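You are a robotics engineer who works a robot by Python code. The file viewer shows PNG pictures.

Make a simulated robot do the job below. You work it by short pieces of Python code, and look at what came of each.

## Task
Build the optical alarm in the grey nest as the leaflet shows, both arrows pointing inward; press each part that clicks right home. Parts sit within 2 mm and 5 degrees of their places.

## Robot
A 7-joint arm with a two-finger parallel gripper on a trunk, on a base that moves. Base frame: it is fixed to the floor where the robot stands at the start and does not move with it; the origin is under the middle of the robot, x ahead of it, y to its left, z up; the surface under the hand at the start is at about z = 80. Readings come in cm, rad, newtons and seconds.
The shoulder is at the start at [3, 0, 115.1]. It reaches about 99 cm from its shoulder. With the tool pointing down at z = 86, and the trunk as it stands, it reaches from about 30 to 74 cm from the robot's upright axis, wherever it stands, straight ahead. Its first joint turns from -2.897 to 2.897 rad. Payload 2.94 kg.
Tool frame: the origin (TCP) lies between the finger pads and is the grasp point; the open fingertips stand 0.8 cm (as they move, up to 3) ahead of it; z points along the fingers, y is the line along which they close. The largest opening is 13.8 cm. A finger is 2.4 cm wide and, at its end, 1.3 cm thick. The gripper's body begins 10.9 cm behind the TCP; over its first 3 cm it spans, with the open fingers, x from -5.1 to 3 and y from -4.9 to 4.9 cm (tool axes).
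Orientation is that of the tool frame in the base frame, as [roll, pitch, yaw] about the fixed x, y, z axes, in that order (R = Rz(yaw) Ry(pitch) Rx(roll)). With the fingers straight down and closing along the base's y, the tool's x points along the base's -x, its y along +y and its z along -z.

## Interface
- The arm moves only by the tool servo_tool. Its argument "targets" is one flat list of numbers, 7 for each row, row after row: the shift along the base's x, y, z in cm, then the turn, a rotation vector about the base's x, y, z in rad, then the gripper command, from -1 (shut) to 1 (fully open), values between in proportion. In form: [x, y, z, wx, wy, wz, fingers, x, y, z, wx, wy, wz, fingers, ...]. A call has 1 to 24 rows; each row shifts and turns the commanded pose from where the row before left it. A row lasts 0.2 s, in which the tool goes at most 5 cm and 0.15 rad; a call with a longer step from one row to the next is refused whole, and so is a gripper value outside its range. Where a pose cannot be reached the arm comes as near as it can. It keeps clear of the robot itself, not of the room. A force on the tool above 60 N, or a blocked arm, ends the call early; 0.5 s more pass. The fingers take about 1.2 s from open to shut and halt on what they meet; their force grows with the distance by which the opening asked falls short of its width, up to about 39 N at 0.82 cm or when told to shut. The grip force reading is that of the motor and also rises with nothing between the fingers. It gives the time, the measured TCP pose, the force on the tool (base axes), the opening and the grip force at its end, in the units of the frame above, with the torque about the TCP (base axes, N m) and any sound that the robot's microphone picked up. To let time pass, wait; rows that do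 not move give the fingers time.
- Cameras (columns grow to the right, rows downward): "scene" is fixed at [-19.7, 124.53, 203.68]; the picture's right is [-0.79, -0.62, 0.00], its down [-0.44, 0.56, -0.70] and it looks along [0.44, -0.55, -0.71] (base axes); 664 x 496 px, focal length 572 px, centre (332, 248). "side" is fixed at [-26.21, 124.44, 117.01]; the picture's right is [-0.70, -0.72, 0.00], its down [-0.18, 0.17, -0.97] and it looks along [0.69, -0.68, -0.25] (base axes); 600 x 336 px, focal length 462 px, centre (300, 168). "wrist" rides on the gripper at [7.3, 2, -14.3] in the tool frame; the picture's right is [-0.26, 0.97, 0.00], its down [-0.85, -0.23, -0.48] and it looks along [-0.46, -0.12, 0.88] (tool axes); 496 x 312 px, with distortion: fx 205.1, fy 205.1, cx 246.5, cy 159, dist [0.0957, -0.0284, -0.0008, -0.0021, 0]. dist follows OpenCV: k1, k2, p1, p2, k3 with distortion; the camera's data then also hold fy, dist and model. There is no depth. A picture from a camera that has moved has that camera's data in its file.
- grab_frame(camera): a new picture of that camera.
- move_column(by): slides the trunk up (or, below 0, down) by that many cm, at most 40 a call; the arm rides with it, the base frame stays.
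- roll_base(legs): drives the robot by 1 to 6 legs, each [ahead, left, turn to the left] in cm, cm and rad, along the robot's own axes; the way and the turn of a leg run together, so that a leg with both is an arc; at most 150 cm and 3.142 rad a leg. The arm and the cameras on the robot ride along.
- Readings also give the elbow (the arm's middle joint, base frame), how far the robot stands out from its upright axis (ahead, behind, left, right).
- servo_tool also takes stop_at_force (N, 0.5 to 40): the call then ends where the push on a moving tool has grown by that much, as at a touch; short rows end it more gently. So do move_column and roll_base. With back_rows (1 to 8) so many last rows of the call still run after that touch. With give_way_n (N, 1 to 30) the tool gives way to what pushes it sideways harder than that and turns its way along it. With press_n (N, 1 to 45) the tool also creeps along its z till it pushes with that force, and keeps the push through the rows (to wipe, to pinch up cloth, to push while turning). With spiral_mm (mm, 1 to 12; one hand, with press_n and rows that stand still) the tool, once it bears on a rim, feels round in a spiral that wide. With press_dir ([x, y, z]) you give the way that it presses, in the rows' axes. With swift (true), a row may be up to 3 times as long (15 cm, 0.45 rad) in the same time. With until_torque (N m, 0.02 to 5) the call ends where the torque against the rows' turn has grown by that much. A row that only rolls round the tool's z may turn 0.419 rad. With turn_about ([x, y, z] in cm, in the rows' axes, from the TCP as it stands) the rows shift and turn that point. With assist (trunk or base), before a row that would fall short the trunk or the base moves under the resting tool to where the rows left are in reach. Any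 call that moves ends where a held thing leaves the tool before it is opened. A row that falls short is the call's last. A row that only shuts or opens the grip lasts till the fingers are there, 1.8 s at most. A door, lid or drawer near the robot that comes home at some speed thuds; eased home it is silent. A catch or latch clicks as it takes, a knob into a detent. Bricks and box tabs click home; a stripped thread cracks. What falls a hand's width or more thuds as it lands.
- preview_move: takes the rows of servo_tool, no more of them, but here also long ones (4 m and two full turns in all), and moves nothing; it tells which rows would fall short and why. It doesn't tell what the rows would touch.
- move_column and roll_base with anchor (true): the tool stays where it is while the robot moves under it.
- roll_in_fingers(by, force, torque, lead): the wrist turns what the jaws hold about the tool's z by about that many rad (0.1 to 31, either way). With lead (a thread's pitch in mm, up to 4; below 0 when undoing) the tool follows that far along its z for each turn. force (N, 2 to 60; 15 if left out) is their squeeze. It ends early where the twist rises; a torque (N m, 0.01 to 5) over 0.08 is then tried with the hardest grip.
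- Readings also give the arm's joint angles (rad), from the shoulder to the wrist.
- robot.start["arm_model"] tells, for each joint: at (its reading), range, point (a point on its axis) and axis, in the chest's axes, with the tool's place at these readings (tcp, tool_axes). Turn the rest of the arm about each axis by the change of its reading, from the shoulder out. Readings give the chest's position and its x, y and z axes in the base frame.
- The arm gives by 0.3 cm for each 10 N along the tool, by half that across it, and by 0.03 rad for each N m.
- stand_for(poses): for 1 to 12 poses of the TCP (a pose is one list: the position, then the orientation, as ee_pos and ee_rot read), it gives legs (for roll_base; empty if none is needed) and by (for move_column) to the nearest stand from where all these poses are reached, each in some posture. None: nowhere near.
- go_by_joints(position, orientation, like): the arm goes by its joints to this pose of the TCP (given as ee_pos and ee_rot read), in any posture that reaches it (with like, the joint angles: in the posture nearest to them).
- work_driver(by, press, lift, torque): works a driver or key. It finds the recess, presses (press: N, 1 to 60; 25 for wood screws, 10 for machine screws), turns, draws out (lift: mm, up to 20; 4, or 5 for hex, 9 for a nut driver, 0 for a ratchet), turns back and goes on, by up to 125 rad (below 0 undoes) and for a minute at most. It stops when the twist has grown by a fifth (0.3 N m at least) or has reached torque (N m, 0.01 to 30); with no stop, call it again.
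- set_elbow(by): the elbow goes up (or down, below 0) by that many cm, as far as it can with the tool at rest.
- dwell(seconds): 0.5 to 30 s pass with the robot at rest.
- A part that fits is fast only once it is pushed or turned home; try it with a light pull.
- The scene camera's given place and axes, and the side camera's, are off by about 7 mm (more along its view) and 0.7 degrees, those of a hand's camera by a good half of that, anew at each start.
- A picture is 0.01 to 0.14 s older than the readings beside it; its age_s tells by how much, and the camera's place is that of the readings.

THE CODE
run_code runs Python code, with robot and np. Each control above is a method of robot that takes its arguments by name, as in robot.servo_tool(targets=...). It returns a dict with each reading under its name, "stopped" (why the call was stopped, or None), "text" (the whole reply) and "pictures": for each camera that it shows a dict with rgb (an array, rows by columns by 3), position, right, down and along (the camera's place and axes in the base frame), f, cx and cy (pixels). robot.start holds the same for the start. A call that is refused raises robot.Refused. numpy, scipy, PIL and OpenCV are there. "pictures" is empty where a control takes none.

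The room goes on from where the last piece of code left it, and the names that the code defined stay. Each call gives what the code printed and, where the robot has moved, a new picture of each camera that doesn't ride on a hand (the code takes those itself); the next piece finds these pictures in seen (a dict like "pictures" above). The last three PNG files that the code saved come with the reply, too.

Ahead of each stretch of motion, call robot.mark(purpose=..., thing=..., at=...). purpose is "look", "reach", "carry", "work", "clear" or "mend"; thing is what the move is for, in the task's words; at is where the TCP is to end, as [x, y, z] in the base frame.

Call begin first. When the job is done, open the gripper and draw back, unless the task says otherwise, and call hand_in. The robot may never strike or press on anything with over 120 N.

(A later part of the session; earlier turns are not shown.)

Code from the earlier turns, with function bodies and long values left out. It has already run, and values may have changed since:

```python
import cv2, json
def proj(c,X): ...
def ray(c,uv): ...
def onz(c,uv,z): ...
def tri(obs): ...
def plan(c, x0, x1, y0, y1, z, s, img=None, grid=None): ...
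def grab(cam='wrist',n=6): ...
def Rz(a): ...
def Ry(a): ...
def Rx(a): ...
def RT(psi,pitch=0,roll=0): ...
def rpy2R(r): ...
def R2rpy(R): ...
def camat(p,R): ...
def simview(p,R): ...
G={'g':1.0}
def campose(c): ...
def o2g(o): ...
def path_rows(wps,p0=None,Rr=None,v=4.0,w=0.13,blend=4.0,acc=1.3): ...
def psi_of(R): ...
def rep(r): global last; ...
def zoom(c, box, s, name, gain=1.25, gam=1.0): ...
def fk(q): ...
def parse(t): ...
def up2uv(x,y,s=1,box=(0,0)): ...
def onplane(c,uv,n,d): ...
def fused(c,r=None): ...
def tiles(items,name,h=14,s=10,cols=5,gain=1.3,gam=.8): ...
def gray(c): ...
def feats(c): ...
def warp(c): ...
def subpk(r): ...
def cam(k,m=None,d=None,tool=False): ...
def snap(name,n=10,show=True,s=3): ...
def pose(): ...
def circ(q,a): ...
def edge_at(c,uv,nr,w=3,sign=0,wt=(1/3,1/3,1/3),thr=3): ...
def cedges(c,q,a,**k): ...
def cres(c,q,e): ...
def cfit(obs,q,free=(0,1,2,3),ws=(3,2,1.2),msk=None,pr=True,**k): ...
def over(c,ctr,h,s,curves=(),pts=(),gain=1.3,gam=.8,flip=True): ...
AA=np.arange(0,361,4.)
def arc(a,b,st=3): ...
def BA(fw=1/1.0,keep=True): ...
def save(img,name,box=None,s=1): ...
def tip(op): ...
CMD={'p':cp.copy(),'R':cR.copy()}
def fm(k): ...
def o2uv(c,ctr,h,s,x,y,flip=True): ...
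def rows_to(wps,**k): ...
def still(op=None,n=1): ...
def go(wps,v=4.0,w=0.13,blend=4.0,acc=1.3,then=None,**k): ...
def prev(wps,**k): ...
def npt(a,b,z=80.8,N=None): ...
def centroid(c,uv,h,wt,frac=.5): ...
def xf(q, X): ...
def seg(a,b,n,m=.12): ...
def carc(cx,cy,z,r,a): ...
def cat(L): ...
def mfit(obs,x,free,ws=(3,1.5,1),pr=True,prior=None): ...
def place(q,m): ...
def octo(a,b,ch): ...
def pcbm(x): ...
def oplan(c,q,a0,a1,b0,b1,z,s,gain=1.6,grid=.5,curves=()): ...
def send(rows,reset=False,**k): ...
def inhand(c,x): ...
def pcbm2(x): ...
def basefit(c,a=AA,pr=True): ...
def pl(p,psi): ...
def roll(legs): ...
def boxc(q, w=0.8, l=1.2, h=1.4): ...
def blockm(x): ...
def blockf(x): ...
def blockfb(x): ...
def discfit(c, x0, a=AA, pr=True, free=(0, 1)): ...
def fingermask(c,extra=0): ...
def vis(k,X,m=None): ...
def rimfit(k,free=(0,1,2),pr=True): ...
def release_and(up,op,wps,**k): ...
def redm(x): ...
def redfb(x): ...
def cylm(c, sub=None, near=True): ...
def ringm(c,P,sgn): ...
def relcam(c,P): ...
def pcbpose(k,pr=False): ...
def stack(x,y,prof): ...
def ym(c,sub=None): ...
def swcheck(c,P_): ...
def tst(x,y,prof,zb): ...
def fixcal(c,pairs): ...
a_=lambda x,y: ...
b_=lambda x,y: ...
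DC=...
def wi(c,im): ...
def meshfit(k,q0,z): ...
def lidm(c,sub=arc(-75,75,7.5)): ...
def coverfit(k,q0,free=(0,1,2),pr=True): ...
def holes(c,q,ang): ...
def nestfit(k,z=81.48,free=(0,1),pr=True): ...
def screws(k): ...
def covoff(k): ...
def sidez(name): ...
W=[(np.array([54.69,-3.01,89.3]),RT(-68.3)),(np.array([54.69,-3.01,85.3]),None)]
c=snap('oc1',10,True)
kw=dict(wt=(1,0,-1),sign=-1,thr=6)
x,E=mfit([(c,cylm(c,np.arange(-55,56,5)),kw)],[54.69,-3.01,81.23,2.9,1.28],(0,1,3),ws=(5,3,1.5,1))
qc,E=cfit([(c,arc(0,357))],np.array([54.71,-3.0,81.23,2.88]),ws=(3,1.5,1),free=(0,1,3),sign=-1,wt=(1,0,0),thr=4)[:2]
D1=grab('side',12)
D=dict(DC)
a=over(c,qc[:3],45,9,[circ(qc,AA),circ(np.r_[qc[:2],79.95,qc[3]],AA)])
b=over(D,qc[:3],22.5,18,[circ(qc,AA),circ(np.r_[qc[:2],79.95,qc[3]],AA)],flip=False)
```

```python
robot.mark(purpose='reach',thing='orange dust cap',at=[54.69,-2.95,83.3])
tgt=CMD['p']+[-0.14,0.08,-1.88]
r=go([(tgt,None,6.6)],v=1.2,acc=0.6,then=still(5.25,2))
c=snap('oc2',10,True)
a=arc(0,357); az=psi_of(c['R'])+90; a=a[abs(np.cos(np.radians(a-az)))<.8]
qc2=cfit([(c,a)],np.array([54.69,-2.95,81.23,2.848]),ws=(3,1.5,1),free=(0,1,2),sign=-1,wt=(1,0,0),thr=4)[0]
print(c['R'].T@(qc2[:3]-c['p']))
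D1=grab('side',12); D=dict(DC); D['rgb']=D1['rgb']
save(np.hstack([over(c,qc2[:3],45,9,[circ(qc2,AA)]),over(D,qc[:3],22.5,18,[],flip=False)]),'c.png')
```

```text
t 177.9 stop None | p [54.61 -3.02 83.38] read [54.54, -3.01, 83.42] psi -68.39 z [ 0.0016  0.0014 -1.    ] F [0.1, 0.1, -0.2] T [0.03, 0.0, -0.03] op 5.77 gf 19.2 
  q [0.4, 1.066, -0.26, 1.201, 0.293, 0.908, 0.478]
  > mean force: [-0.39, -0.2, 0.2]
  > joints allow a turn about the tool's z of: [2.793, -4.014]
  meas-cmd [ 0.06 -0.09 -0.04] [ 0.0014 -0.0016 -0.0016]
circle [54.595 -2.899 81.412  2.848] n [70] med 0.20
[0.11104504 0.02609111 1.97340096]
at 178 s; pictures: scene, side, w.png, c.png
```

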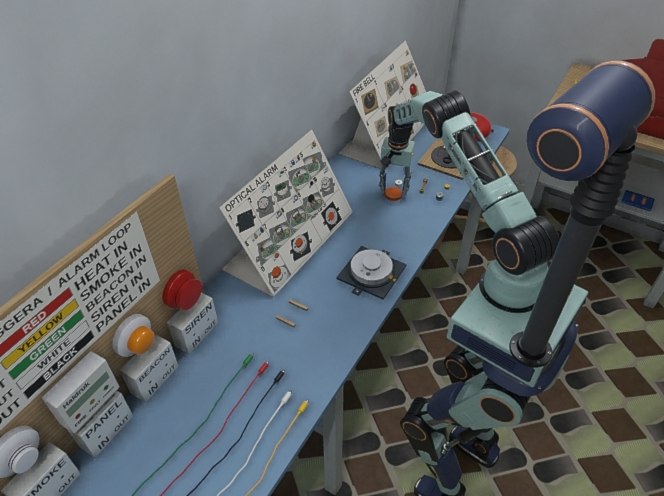

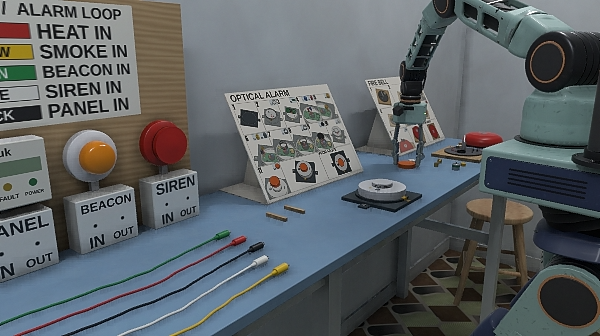

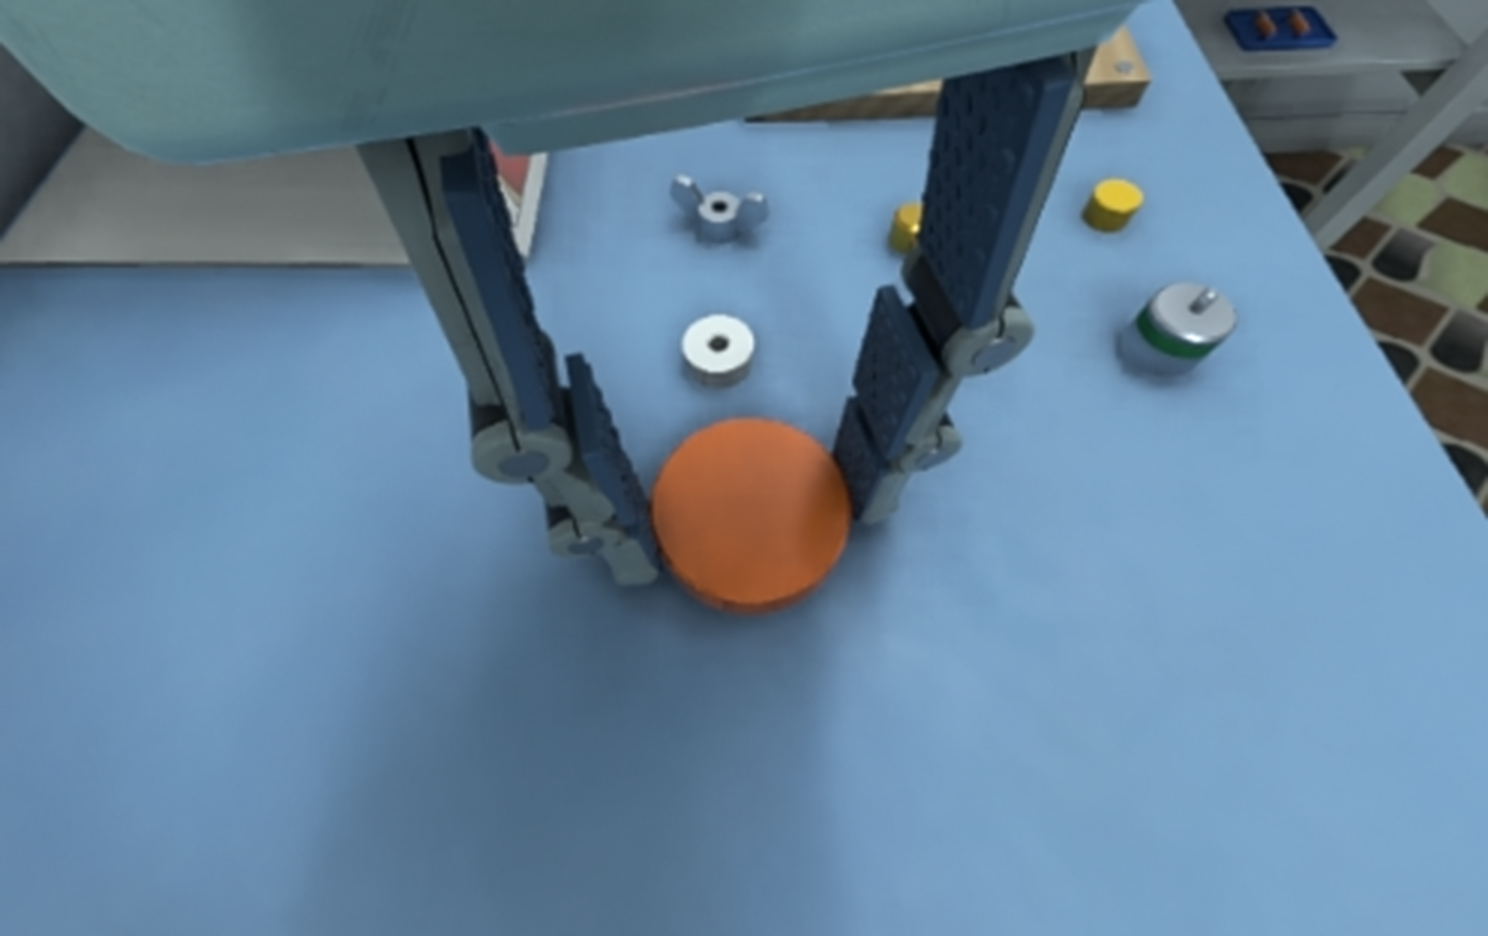

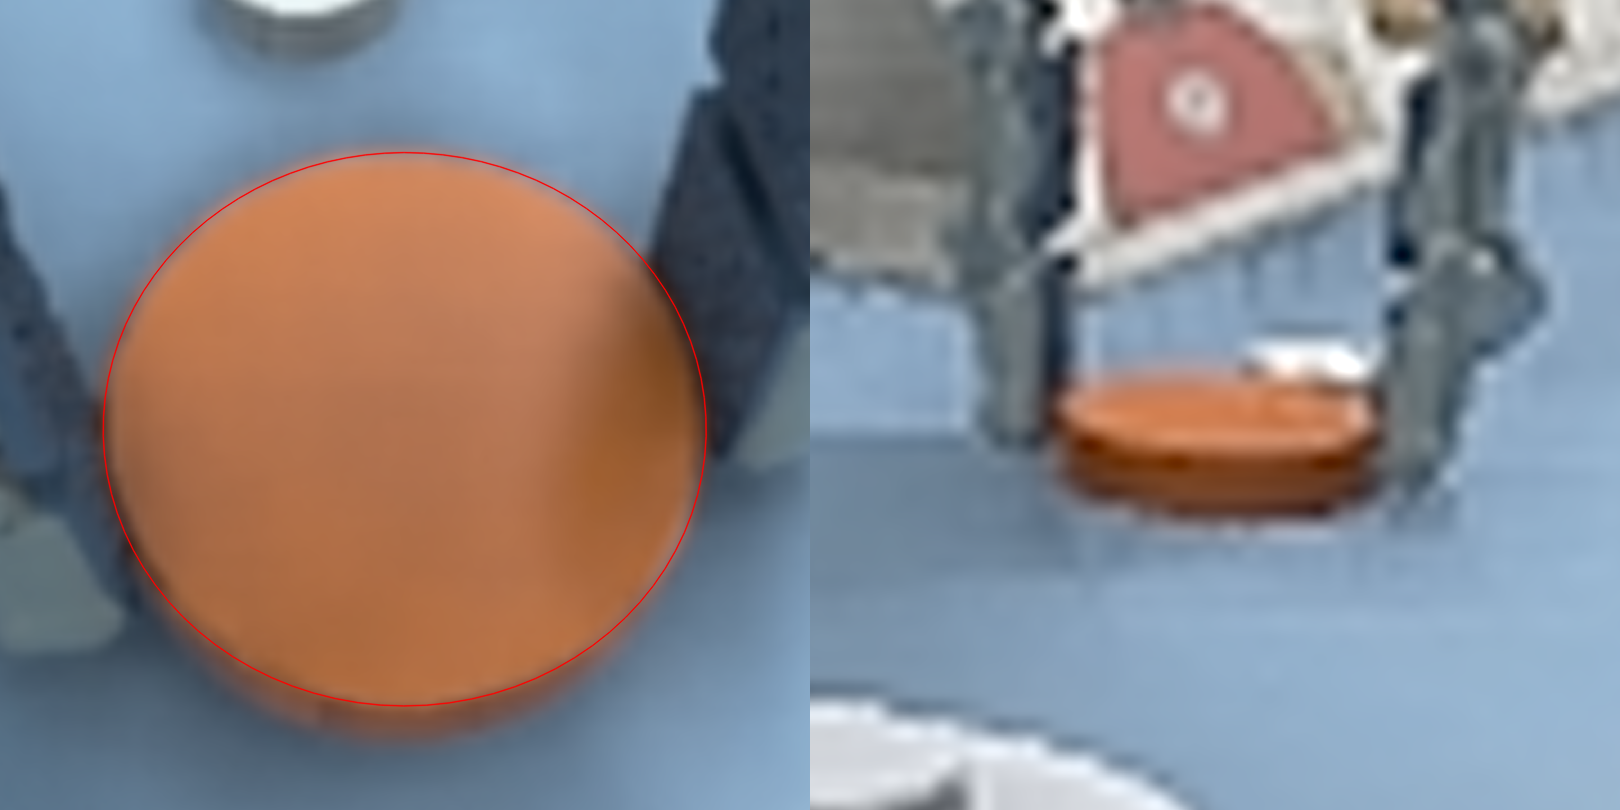

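```python
def capfit(k,q0,free=(0,1,2),pr=True):
    c=cam(k); a=arc(0,357); az=psi_of(c['R'])+90; a=a[abs(np.cos(np.radians(a-az)))<.8]
    return cfit([(c,a)],q0,ws=(3,1.5,1),free=free,sign=-1,wt=(1,0,0),thr=4,pr=pr)[0]
qq=capfit('oc2',np.array([54.6,-2.95,81.23,2.88])); c=cam('oc2'); H0=c['R'].T@(qq[:3]-c['p']); print('in hand',H0)
robot.mark(purpose='carry',thing='orange dust cap',at=[40.58,29.9,86.8])
p0=CMD['p'].copy()
W=[(np.r_[p0[:2],90.2],None),(np.array([40.62,29.9,90.2]),None),(np.array([40.62,29.9,88.7]),None)]
r=go(W,v=3.5,acc=1.0,blend=2.5)
c=snap('oc3',12,True)
q=coverfit('oc3',np.array([40.6,29.92,83.35,5.99])); qn=nestfit('oc3')
P=c['p']+c['R']@H0
print('cap top',P,'cover-cap',q[:3]-P)
save(over(c,q[:3],75,7,[circ(np.r_[P,2.88],AA),circ(np.r_[P-[0,0,1.28],2.88],AA),circ(q,AA)],gain=1.1),'a.png')
sidez('c.png')
```

```text
circle [54.604 -2.98  81.231  2.88 ] n [70] med 0.20
in hand [0.03198875 0.00503678 2.15419891]
t 181.6 stop None | p [40.6 29.8 88.8] read [40.57, 29.79, 88.88] psi -68.43 z [ 0.0028  0.0011 -1.    ] F [0.2, 0.0, -0.2] T [-0.02, -0.01, 0.01] op 5.77 gf 19.2 
  q [-0.246, 0.499, -0.269, 2.173, 0.272, 0.497, 0.96]
  > joints allow a turn about the tool's z of: [2.793, -5.236]
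  meas-cmd [-0.02 -0.1   0.1 ] [ 0.0011 -0.0028 -0.0022]
circle [40.574 29.877 83.383  5.99 ] n [53] med 0.01
circle [40.526 29.907 81.48   6.8  ] n [41] med 0.10
cap top [40.59958855 29.82945199 86.64889803] cover-cap [-0.02510396  0.04711577 -3.26546302]
at 182 s; pictures: scene, side, w.png, a.png, c.png
```

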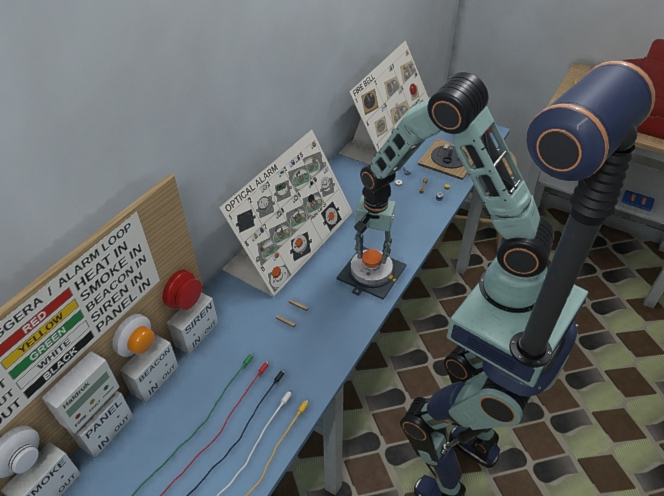

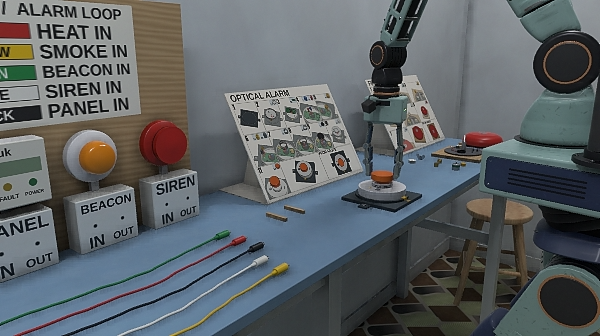

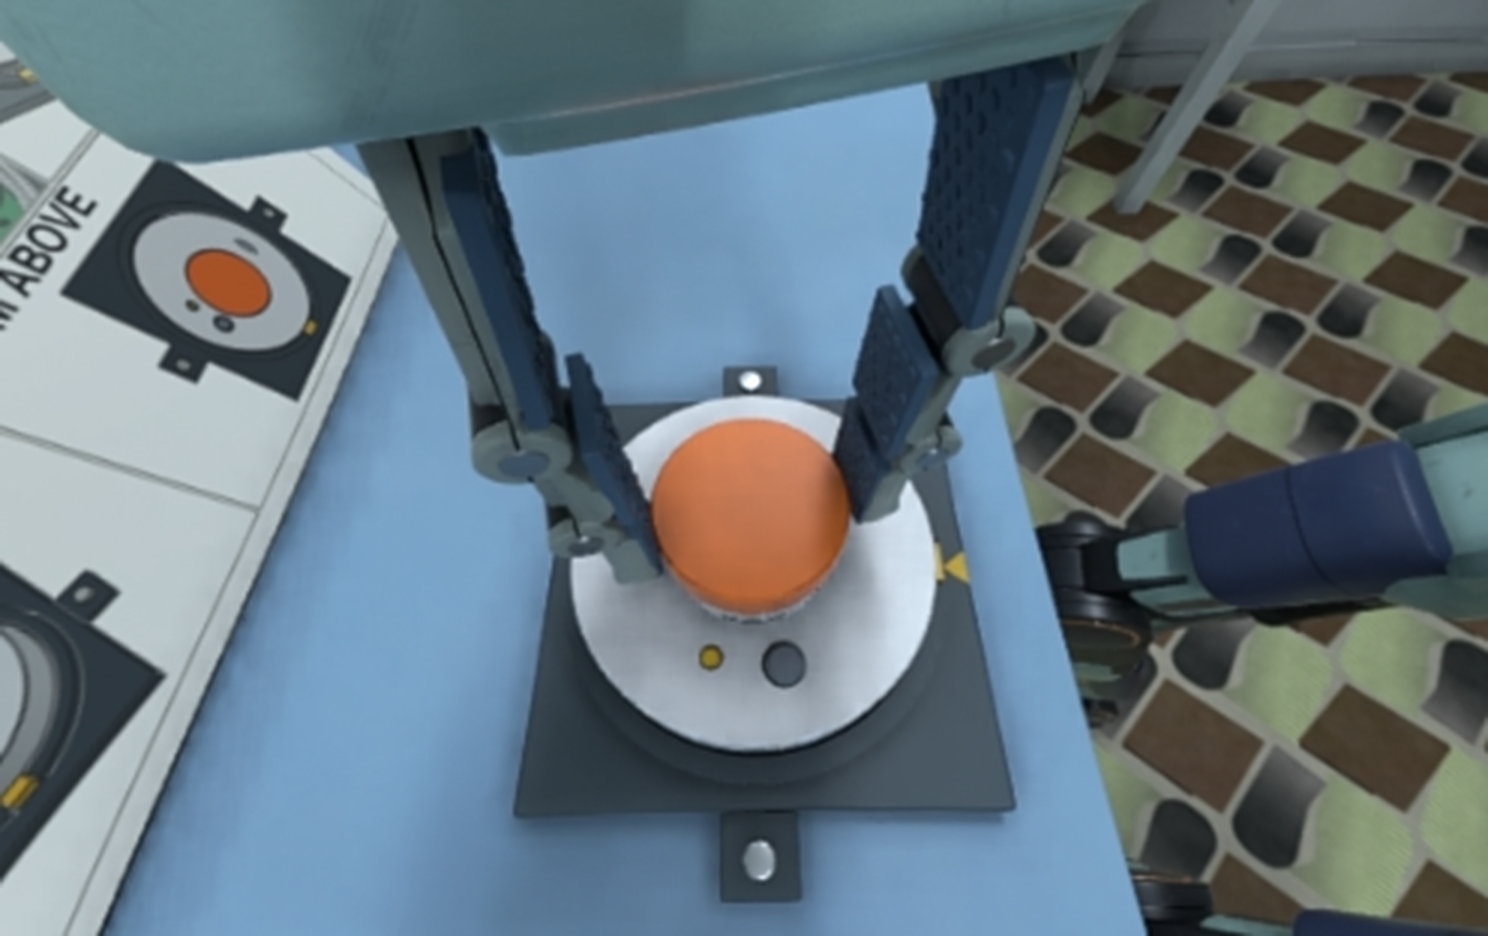

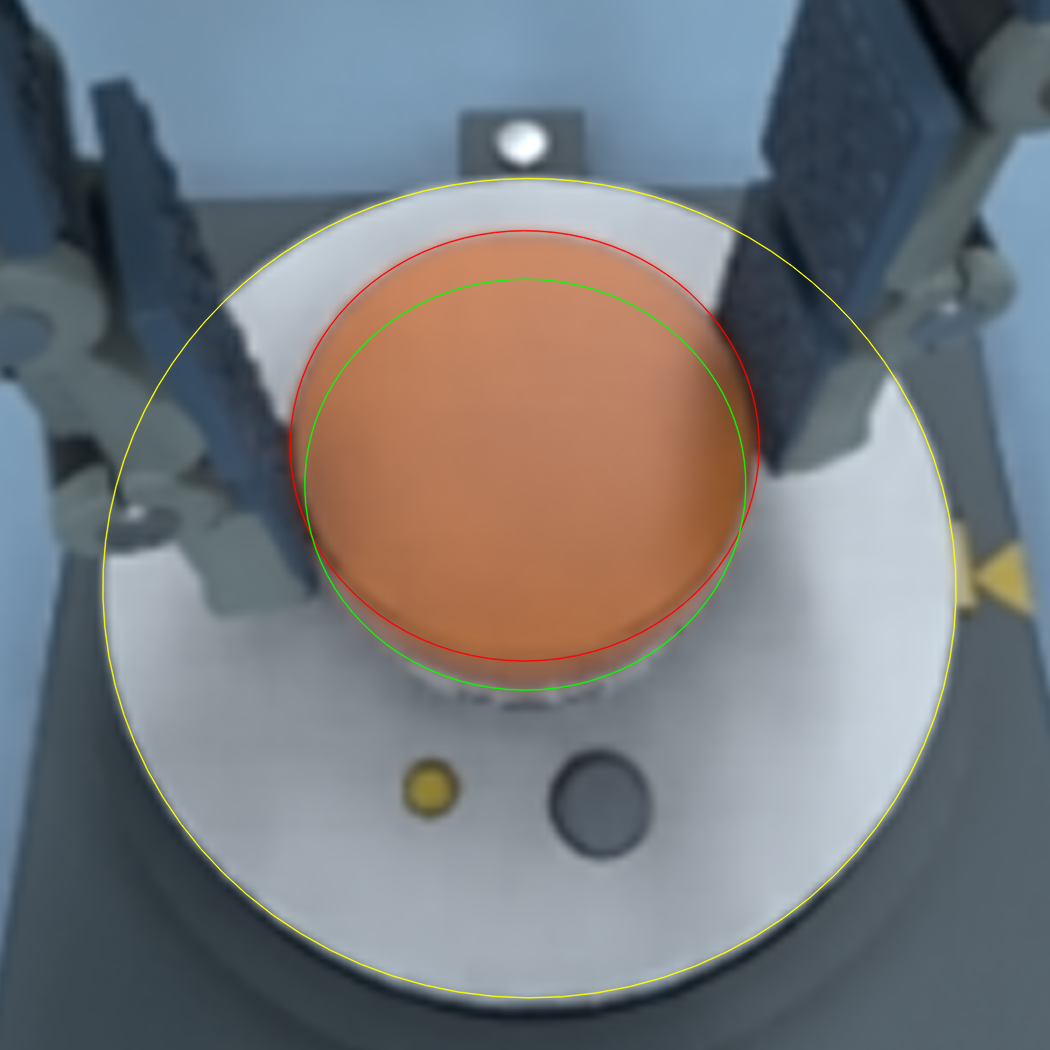

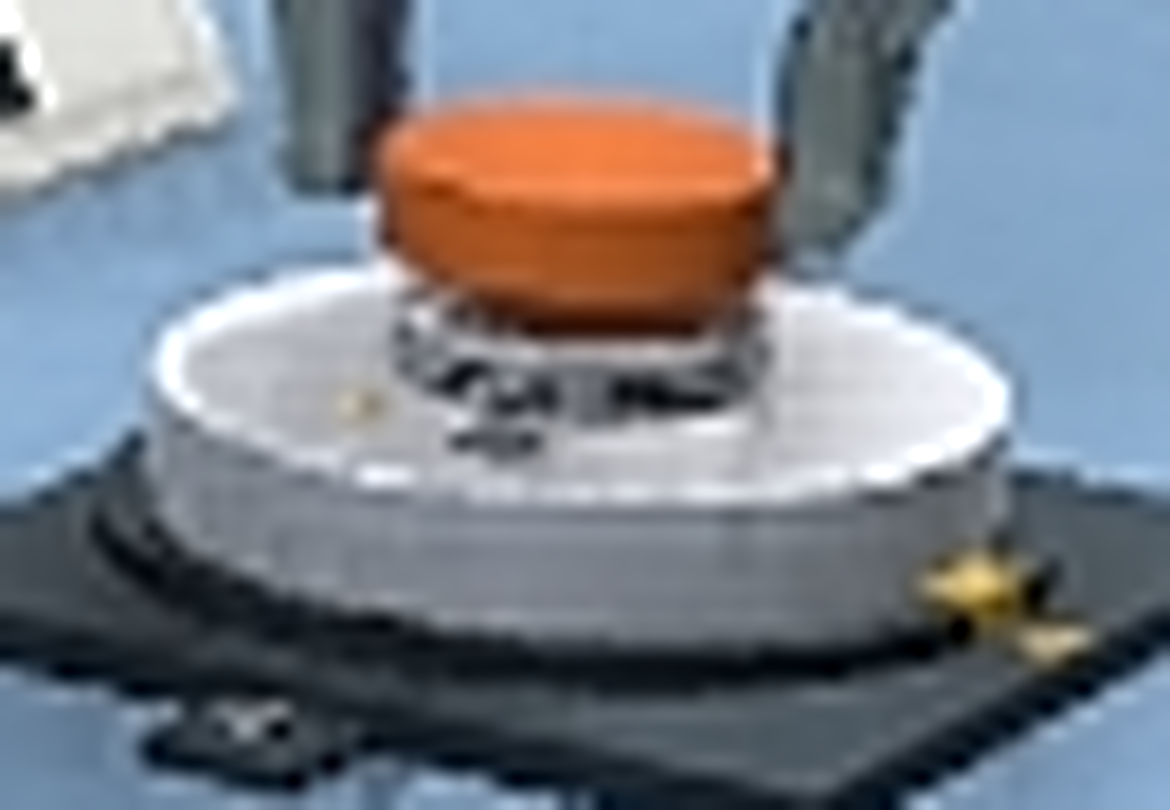

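```python
robot.mark(purpose='carry',thing='orange dust cap',at=[40.58,29.85,86.75])
g=G['g']
rows=[[-0.015,0.025,-0.3,0,0,0,g]]*2+[[0,0,-0.18,0,0,0,g]]*10
r=send(rows,stop_at_force=5)
c=snap('oc4',12,False)
q=coverfit('oc4',np.array([40.6,29.92,83.35,5.99]))
P=c['p']+c['R']@H0
print('cap top',P,'cover-cap',q[:3]-P, CMD['p'])
save(over(c,q[:3],75,7,[circ(np.r_[P,2.88],AA),circ(np.r_[P-[0,0,1.28],2.88],AA),circ(q,AA)],gain=1.1),'a.png')
sidez('c.png')
```

```text
t 184.1 stop stopped in row 10: the force on the tool changed by as much as was asked; the commanded pose now lies on the row's line, as far along as the tool got | p [40.54 29.88 87.  ] read [40.46, 29.91, 87.04] psi -68.37 z [ 0.0015  0.0019 -1.    ] F [-0.8, 0.1, 1.0] T [0.03, 0.06, 0.02] op 5.77 gf 19.5 
  q [-0.227, 0.541, -0.246, 2.173, 0.293, 0.456, 0.941]
  > joints allow a turn about the tool's z of: [2.793, -5.236]
  > stopped in row 10: the force on the tool changed by as much as was asked; the commanded pose now lies on the row's line, as far along as the tool got
  meas-cmd [-0.05 -0.07  0.34] [ 0.0019 -0.0015 -0.0012]
circle [40.538 29.907 83.303  5.99 ] n [51] med 0.08
cap top [40.53288916 29.9163143  84.85069352] cover-cap [ 0.00497713 -0.0094432  -1.5477753 ] [40.59       29.95       87.00483751]
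at 184 s; pictures: scene, side, a.png, c.png
```

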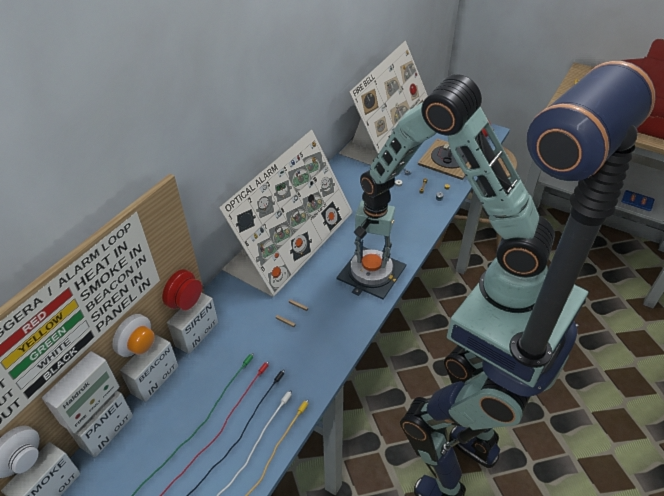

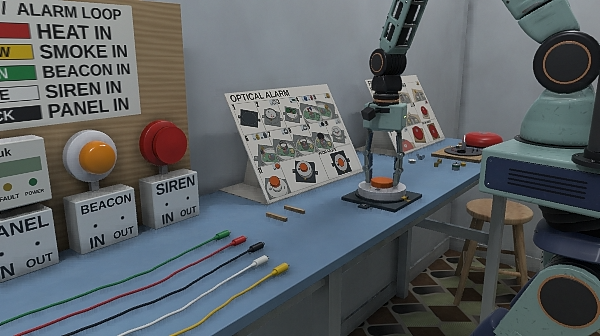

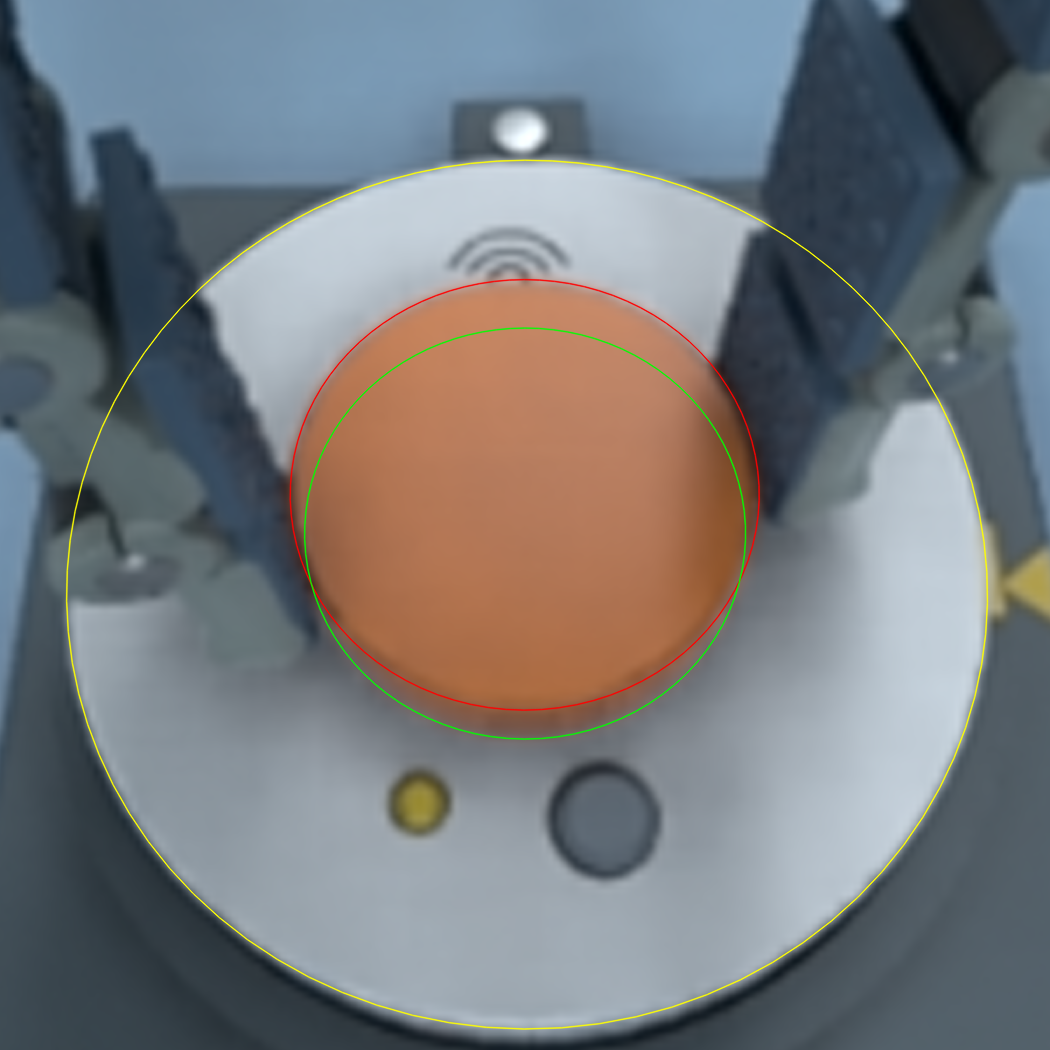

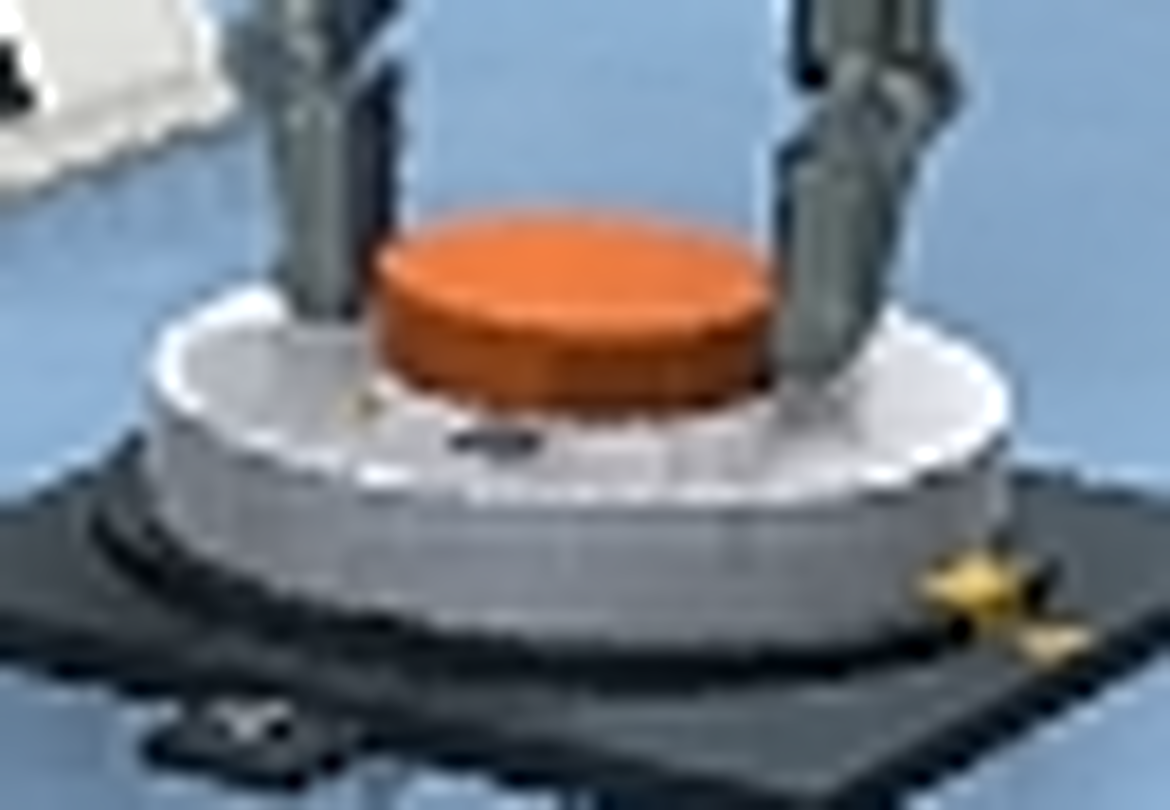

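```python
robot.mark(purpose='work',thing='orange dust cap',at=[40.55,29.9,86.7])
g=G['g']
r=send([[0,0,-0.25,0,0,0,g],[0,0,-0.25,0,0,0,g],[0,0,-0.22,0,0,0,g],[0,0,-0.18,0,0,0,g]])
print(r['text'])
c=snap('oc5',12,False)
q=coverfit('oc5',np.array([40.6,29.92,83.35,5.99]))
P=c['p']+c['R']@H0
print('cap top',P,'cover-cap',q[:3]-P, CMD['p'])
save(over(c,q[:3],75,7,[circ(np.r_[P,2.88],AA),circ(np.r_[P-[0,0,1.28],2.88],AA),circ(q,AA)],gain=1.1),'a.png')
sidez('c.png')
```

```text
t 185.2 stop None | p [40.56 29.79 86.7 ] read [40.58, 29.77, 86.68] psi -68.30 z [ 0.003  0.001 -1.   ] F [-2.7, 0.6, 13.0] T [0.02, 0.07, 0.06] op 5.77 gf 19.4 
  q [-0.222, 0.553, -0.239, 2.171, 0.298, 0.445, 0.934]
  > joints allow a turn about the tool's z of: [2.793, -5.236]
  > heard: snap
  meas-cmd [-0.03 -0.16  0.6 ] [ 0.001  -0.003   0.0001]
clock: 185.2
ee_pos: [40.58, 29.77, 86.68]
ee_rot: [3.138, 0.001, 1.95]
ft_force: [-2.7, 0.6, 13.0]
wrist_torque: [0.02, 0.07, 0.06]
opening: 5.77
grip_force: 19.4
joint angles: [-0.222, 0.553, -0.239, 2.171, 0.298, 0.445, 0.934]
elbow: [22.92, 33.37, 144.39]
joints allow a turn about the tool's z of: [2.793, -5.236]
trunk travel left (down, up): [-37.1, 8.3]
robot x, y, heading: [-1.28, 29.44, -0.002]
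stands out: [47.6, 28.3, 28.3, 28.3]
chest position: [-1.76, 29.54, 115.08]
chest axes: [[1.0, -0.0042, 0.0011], [0.0042, 1.0, 0.0], [-0.0011, 0.0, 1.0]]
heard: snap
circle [40.584 29.803 83.371  5.99 ] n [51] med 0.09
cap top [40.55877487 29.82656376 84.55081913] cover-cap [ 0.02553988 -0.02397125 -1.18022118] [40.59       29.95       86.10483751]
at 185 s; pictures: scene, side, a.png, c.png
```

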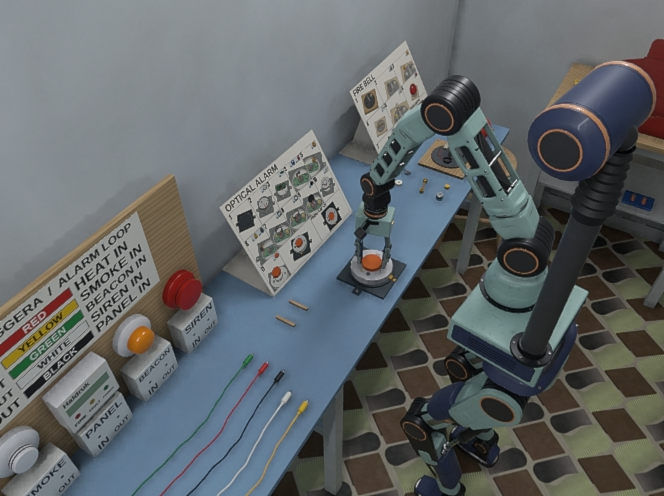

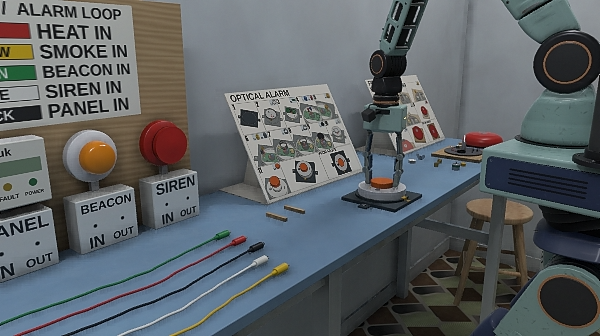

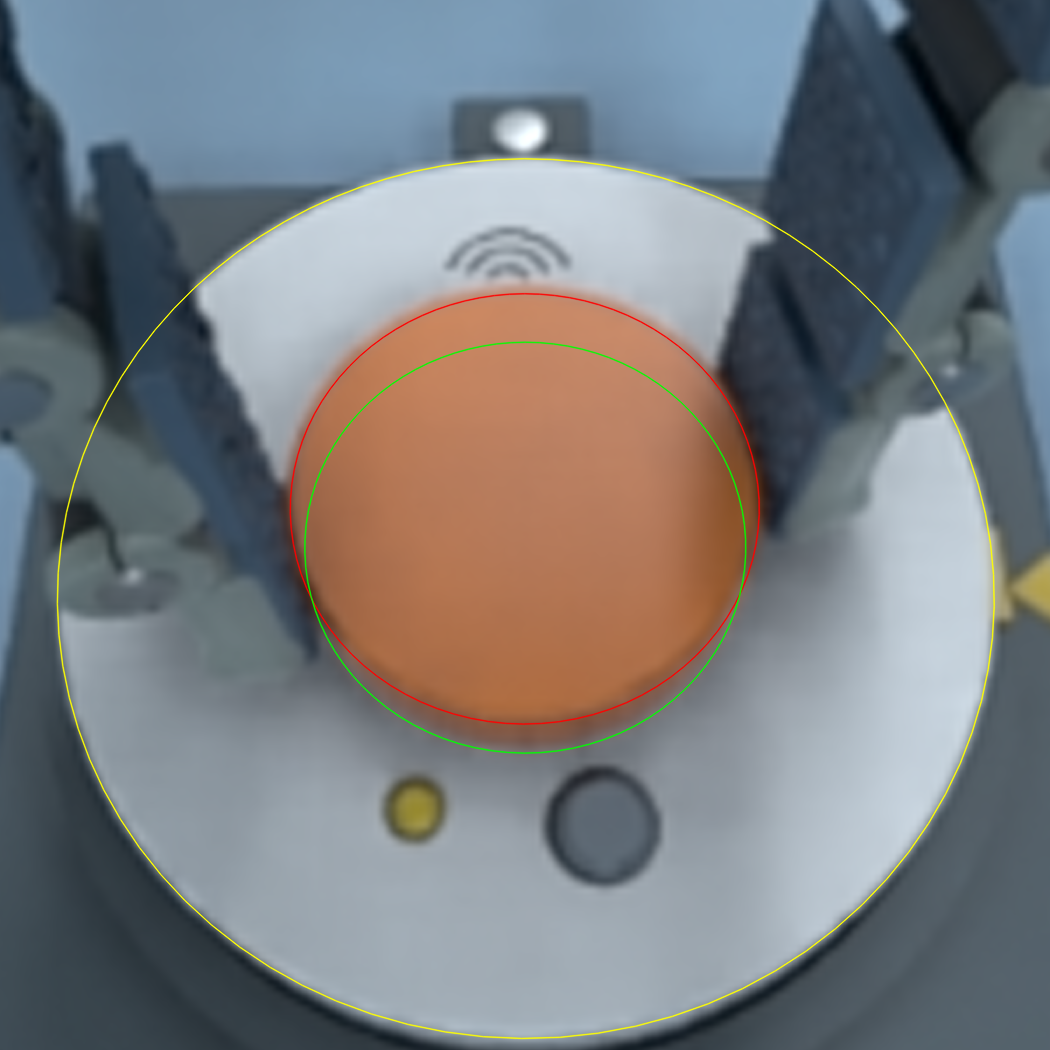

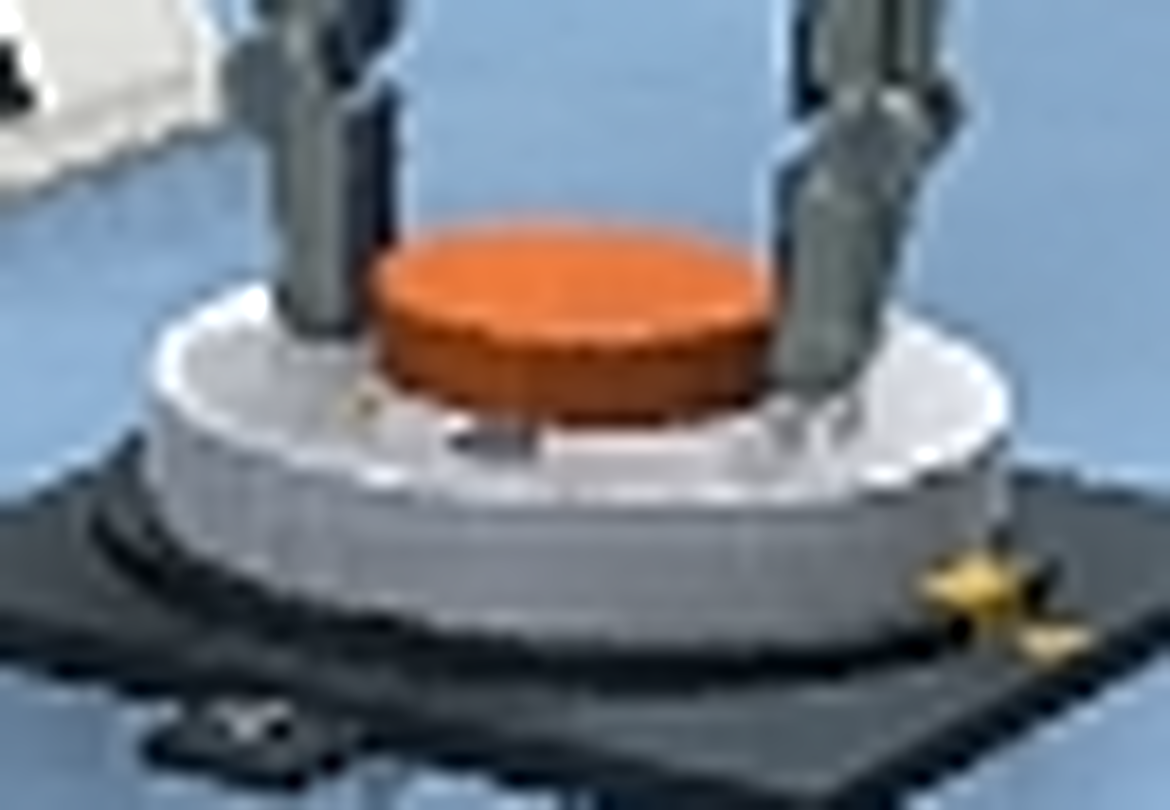

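```python
robot.mark(purpose='clear',thing='orange dust cap',at=[38.0,29.9,100.0])
r=release_and(0.55,7.4,[(np.array([40.59,29.95,91.0]),None,7.6),(np.array([38.0,29.9,100.0]),None,13.82)],v=3.0,acc=1.0)
c=snap('fin',12,True)
q=coverfit('fin',np.array([40.6,29.92,83.35,5.99])); qn=nestfit('fin')
qc=cfit([(c,arc(0,357)[np.cos(np.radians(arc(0,357)-(psi_of(c['R'])+165)))<.4])],np.array([q[0],q[1],84.63,2.88]),ws=(3,1.5,1),free=(0,1),sign=1,wt=(0,0,1),thr=4)[0]
sidez('c.png')
```

```text
t 187.9 stop None | p [ 38.04  29.89 100.  ] read [37.97, 29.8, 99.96] psi -68.25 z [ 0.0005 -0.0018 -1.    ] F [0.2, -0.2, -0.1] T [0.03, -0.04, -0.01] op 13.77 gf 0.1 
  q [-0.363, 0.188, -0.377, 2.194, 0.096, 0.773, 1.112]
  > joints allow a turn about the tool's z of: [2.793, -4.189]
  meas-cmd [ 0.04 -0.01 -0.  ] [-0.0018 -0.0005  0.0009]
circle [40.6   29.942 83.376  5.99 ] n [92] med 0.09
circle [40.434 29.222 81.48   6.8  ] n [24] med 0.24
circle [40.601 29.9   84.63   2.88 ] n [76] med 0.10
at 188 s; pictures: scene, side, w.png, c.png
```

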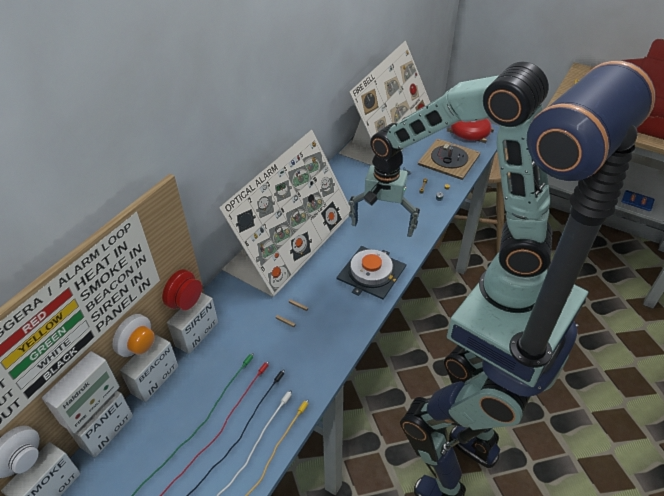

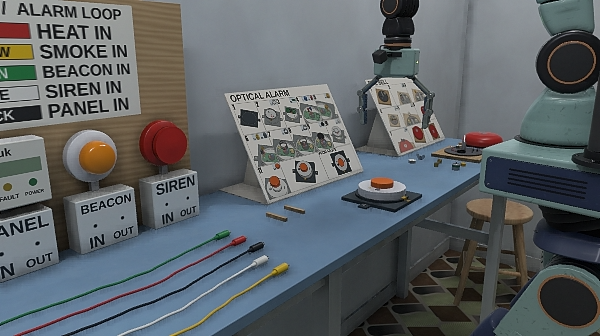

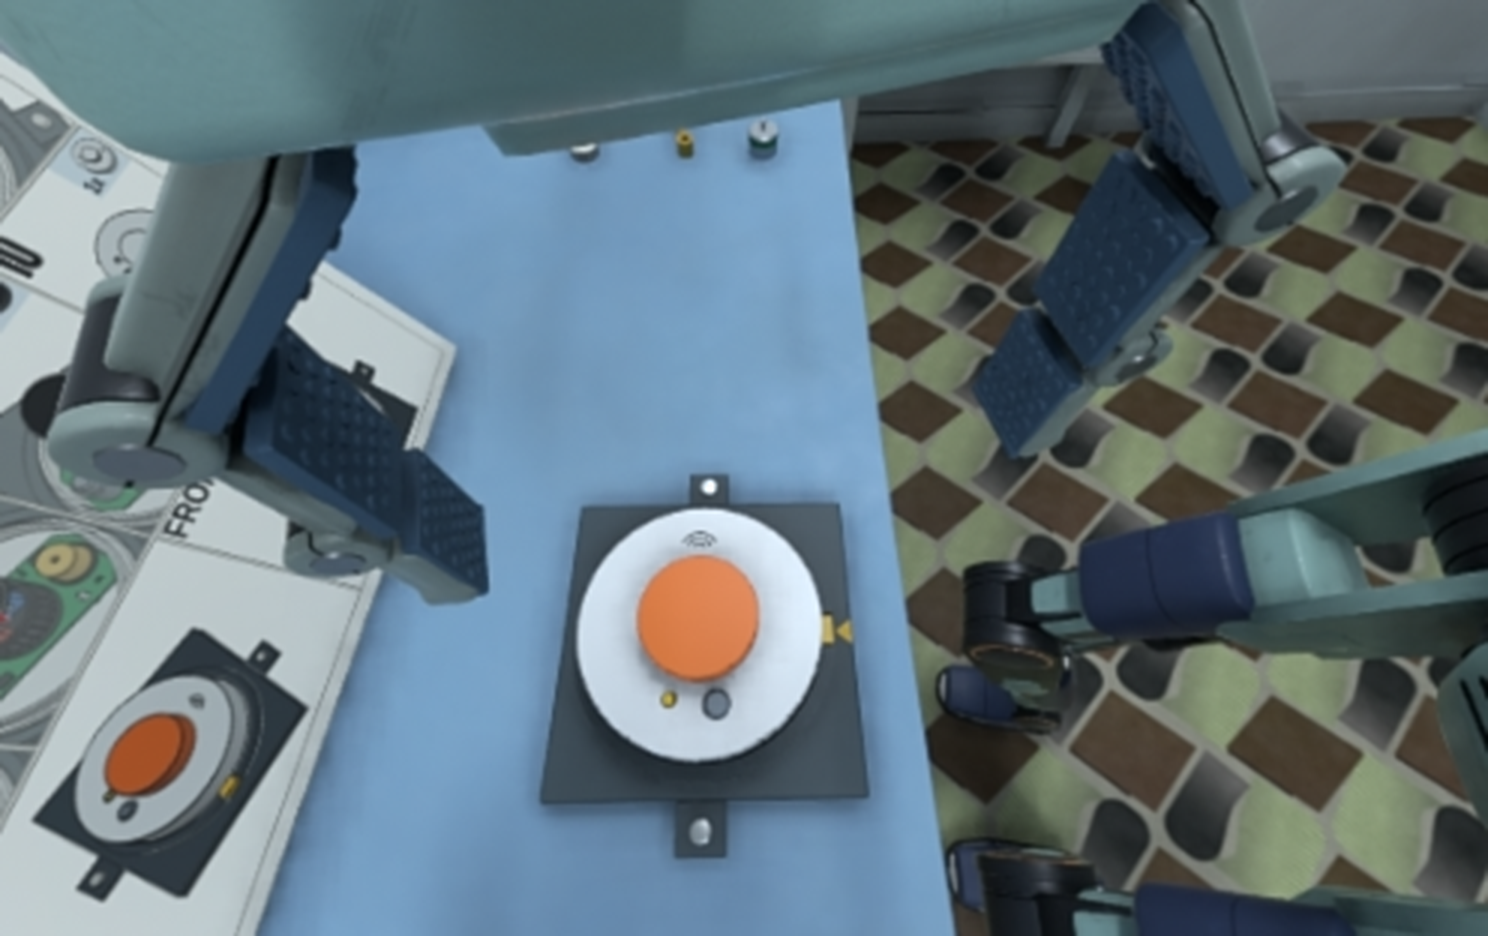

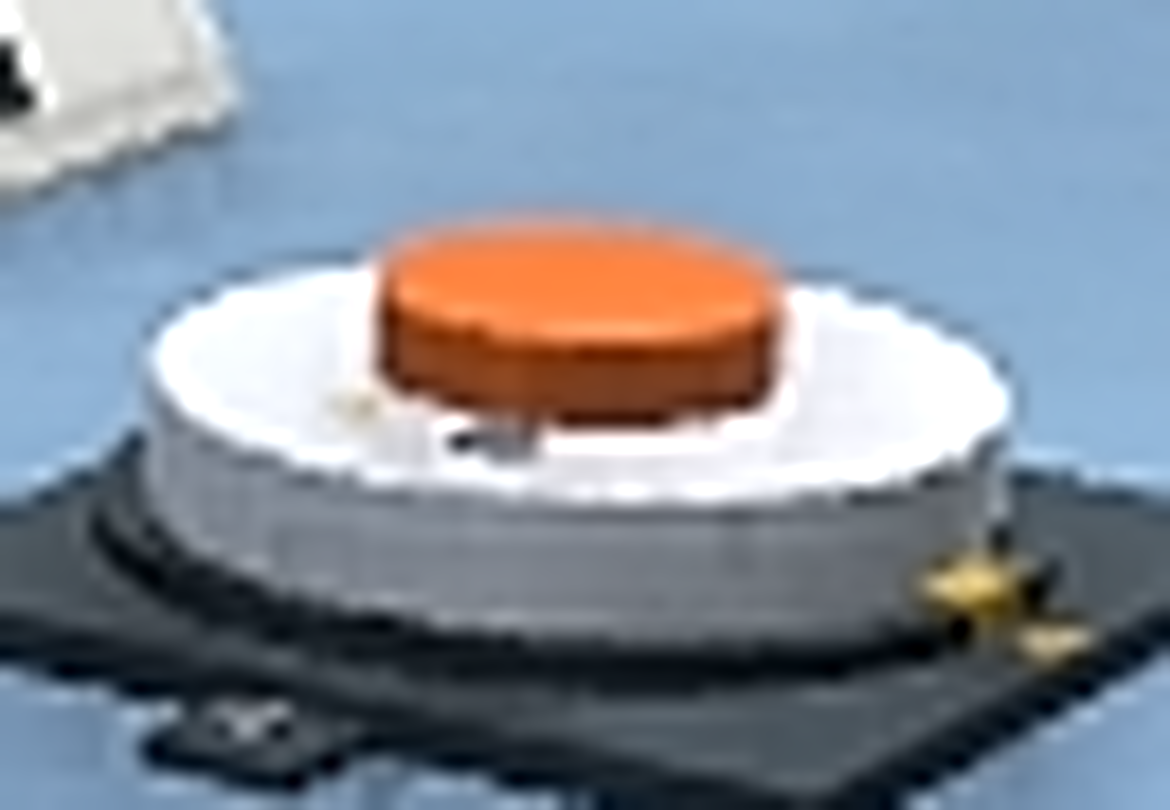

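```python
print(screws('fin'))
S1=grab('scene',8); s0=np.float32(robot.start['pictures']['scene']['rgb'])
D1=grab('side',8); d0=np.float32(robot.start['pictures']['side']['rgb'])
save(cv2.resize(np.hstack([s0[30:,:520],S1['rgb'][30:,:520]]),None,fx=1.8,fy=1.8,interpolation=cv2.INTER_CUBIC).clip(0,255),'a.png')
save(over(c,q[:3],65,7,[circ(q,AA),circ(np.array([40.55,29.95,81.48,6.8]),AA),circ(qc,AA)],gain=1.6),'c.png')
```

```text
[[40.53418175 29.89814372]
 [40.52866106 29.98511321]]
at 188 s; pictures: a.png, c.png
```

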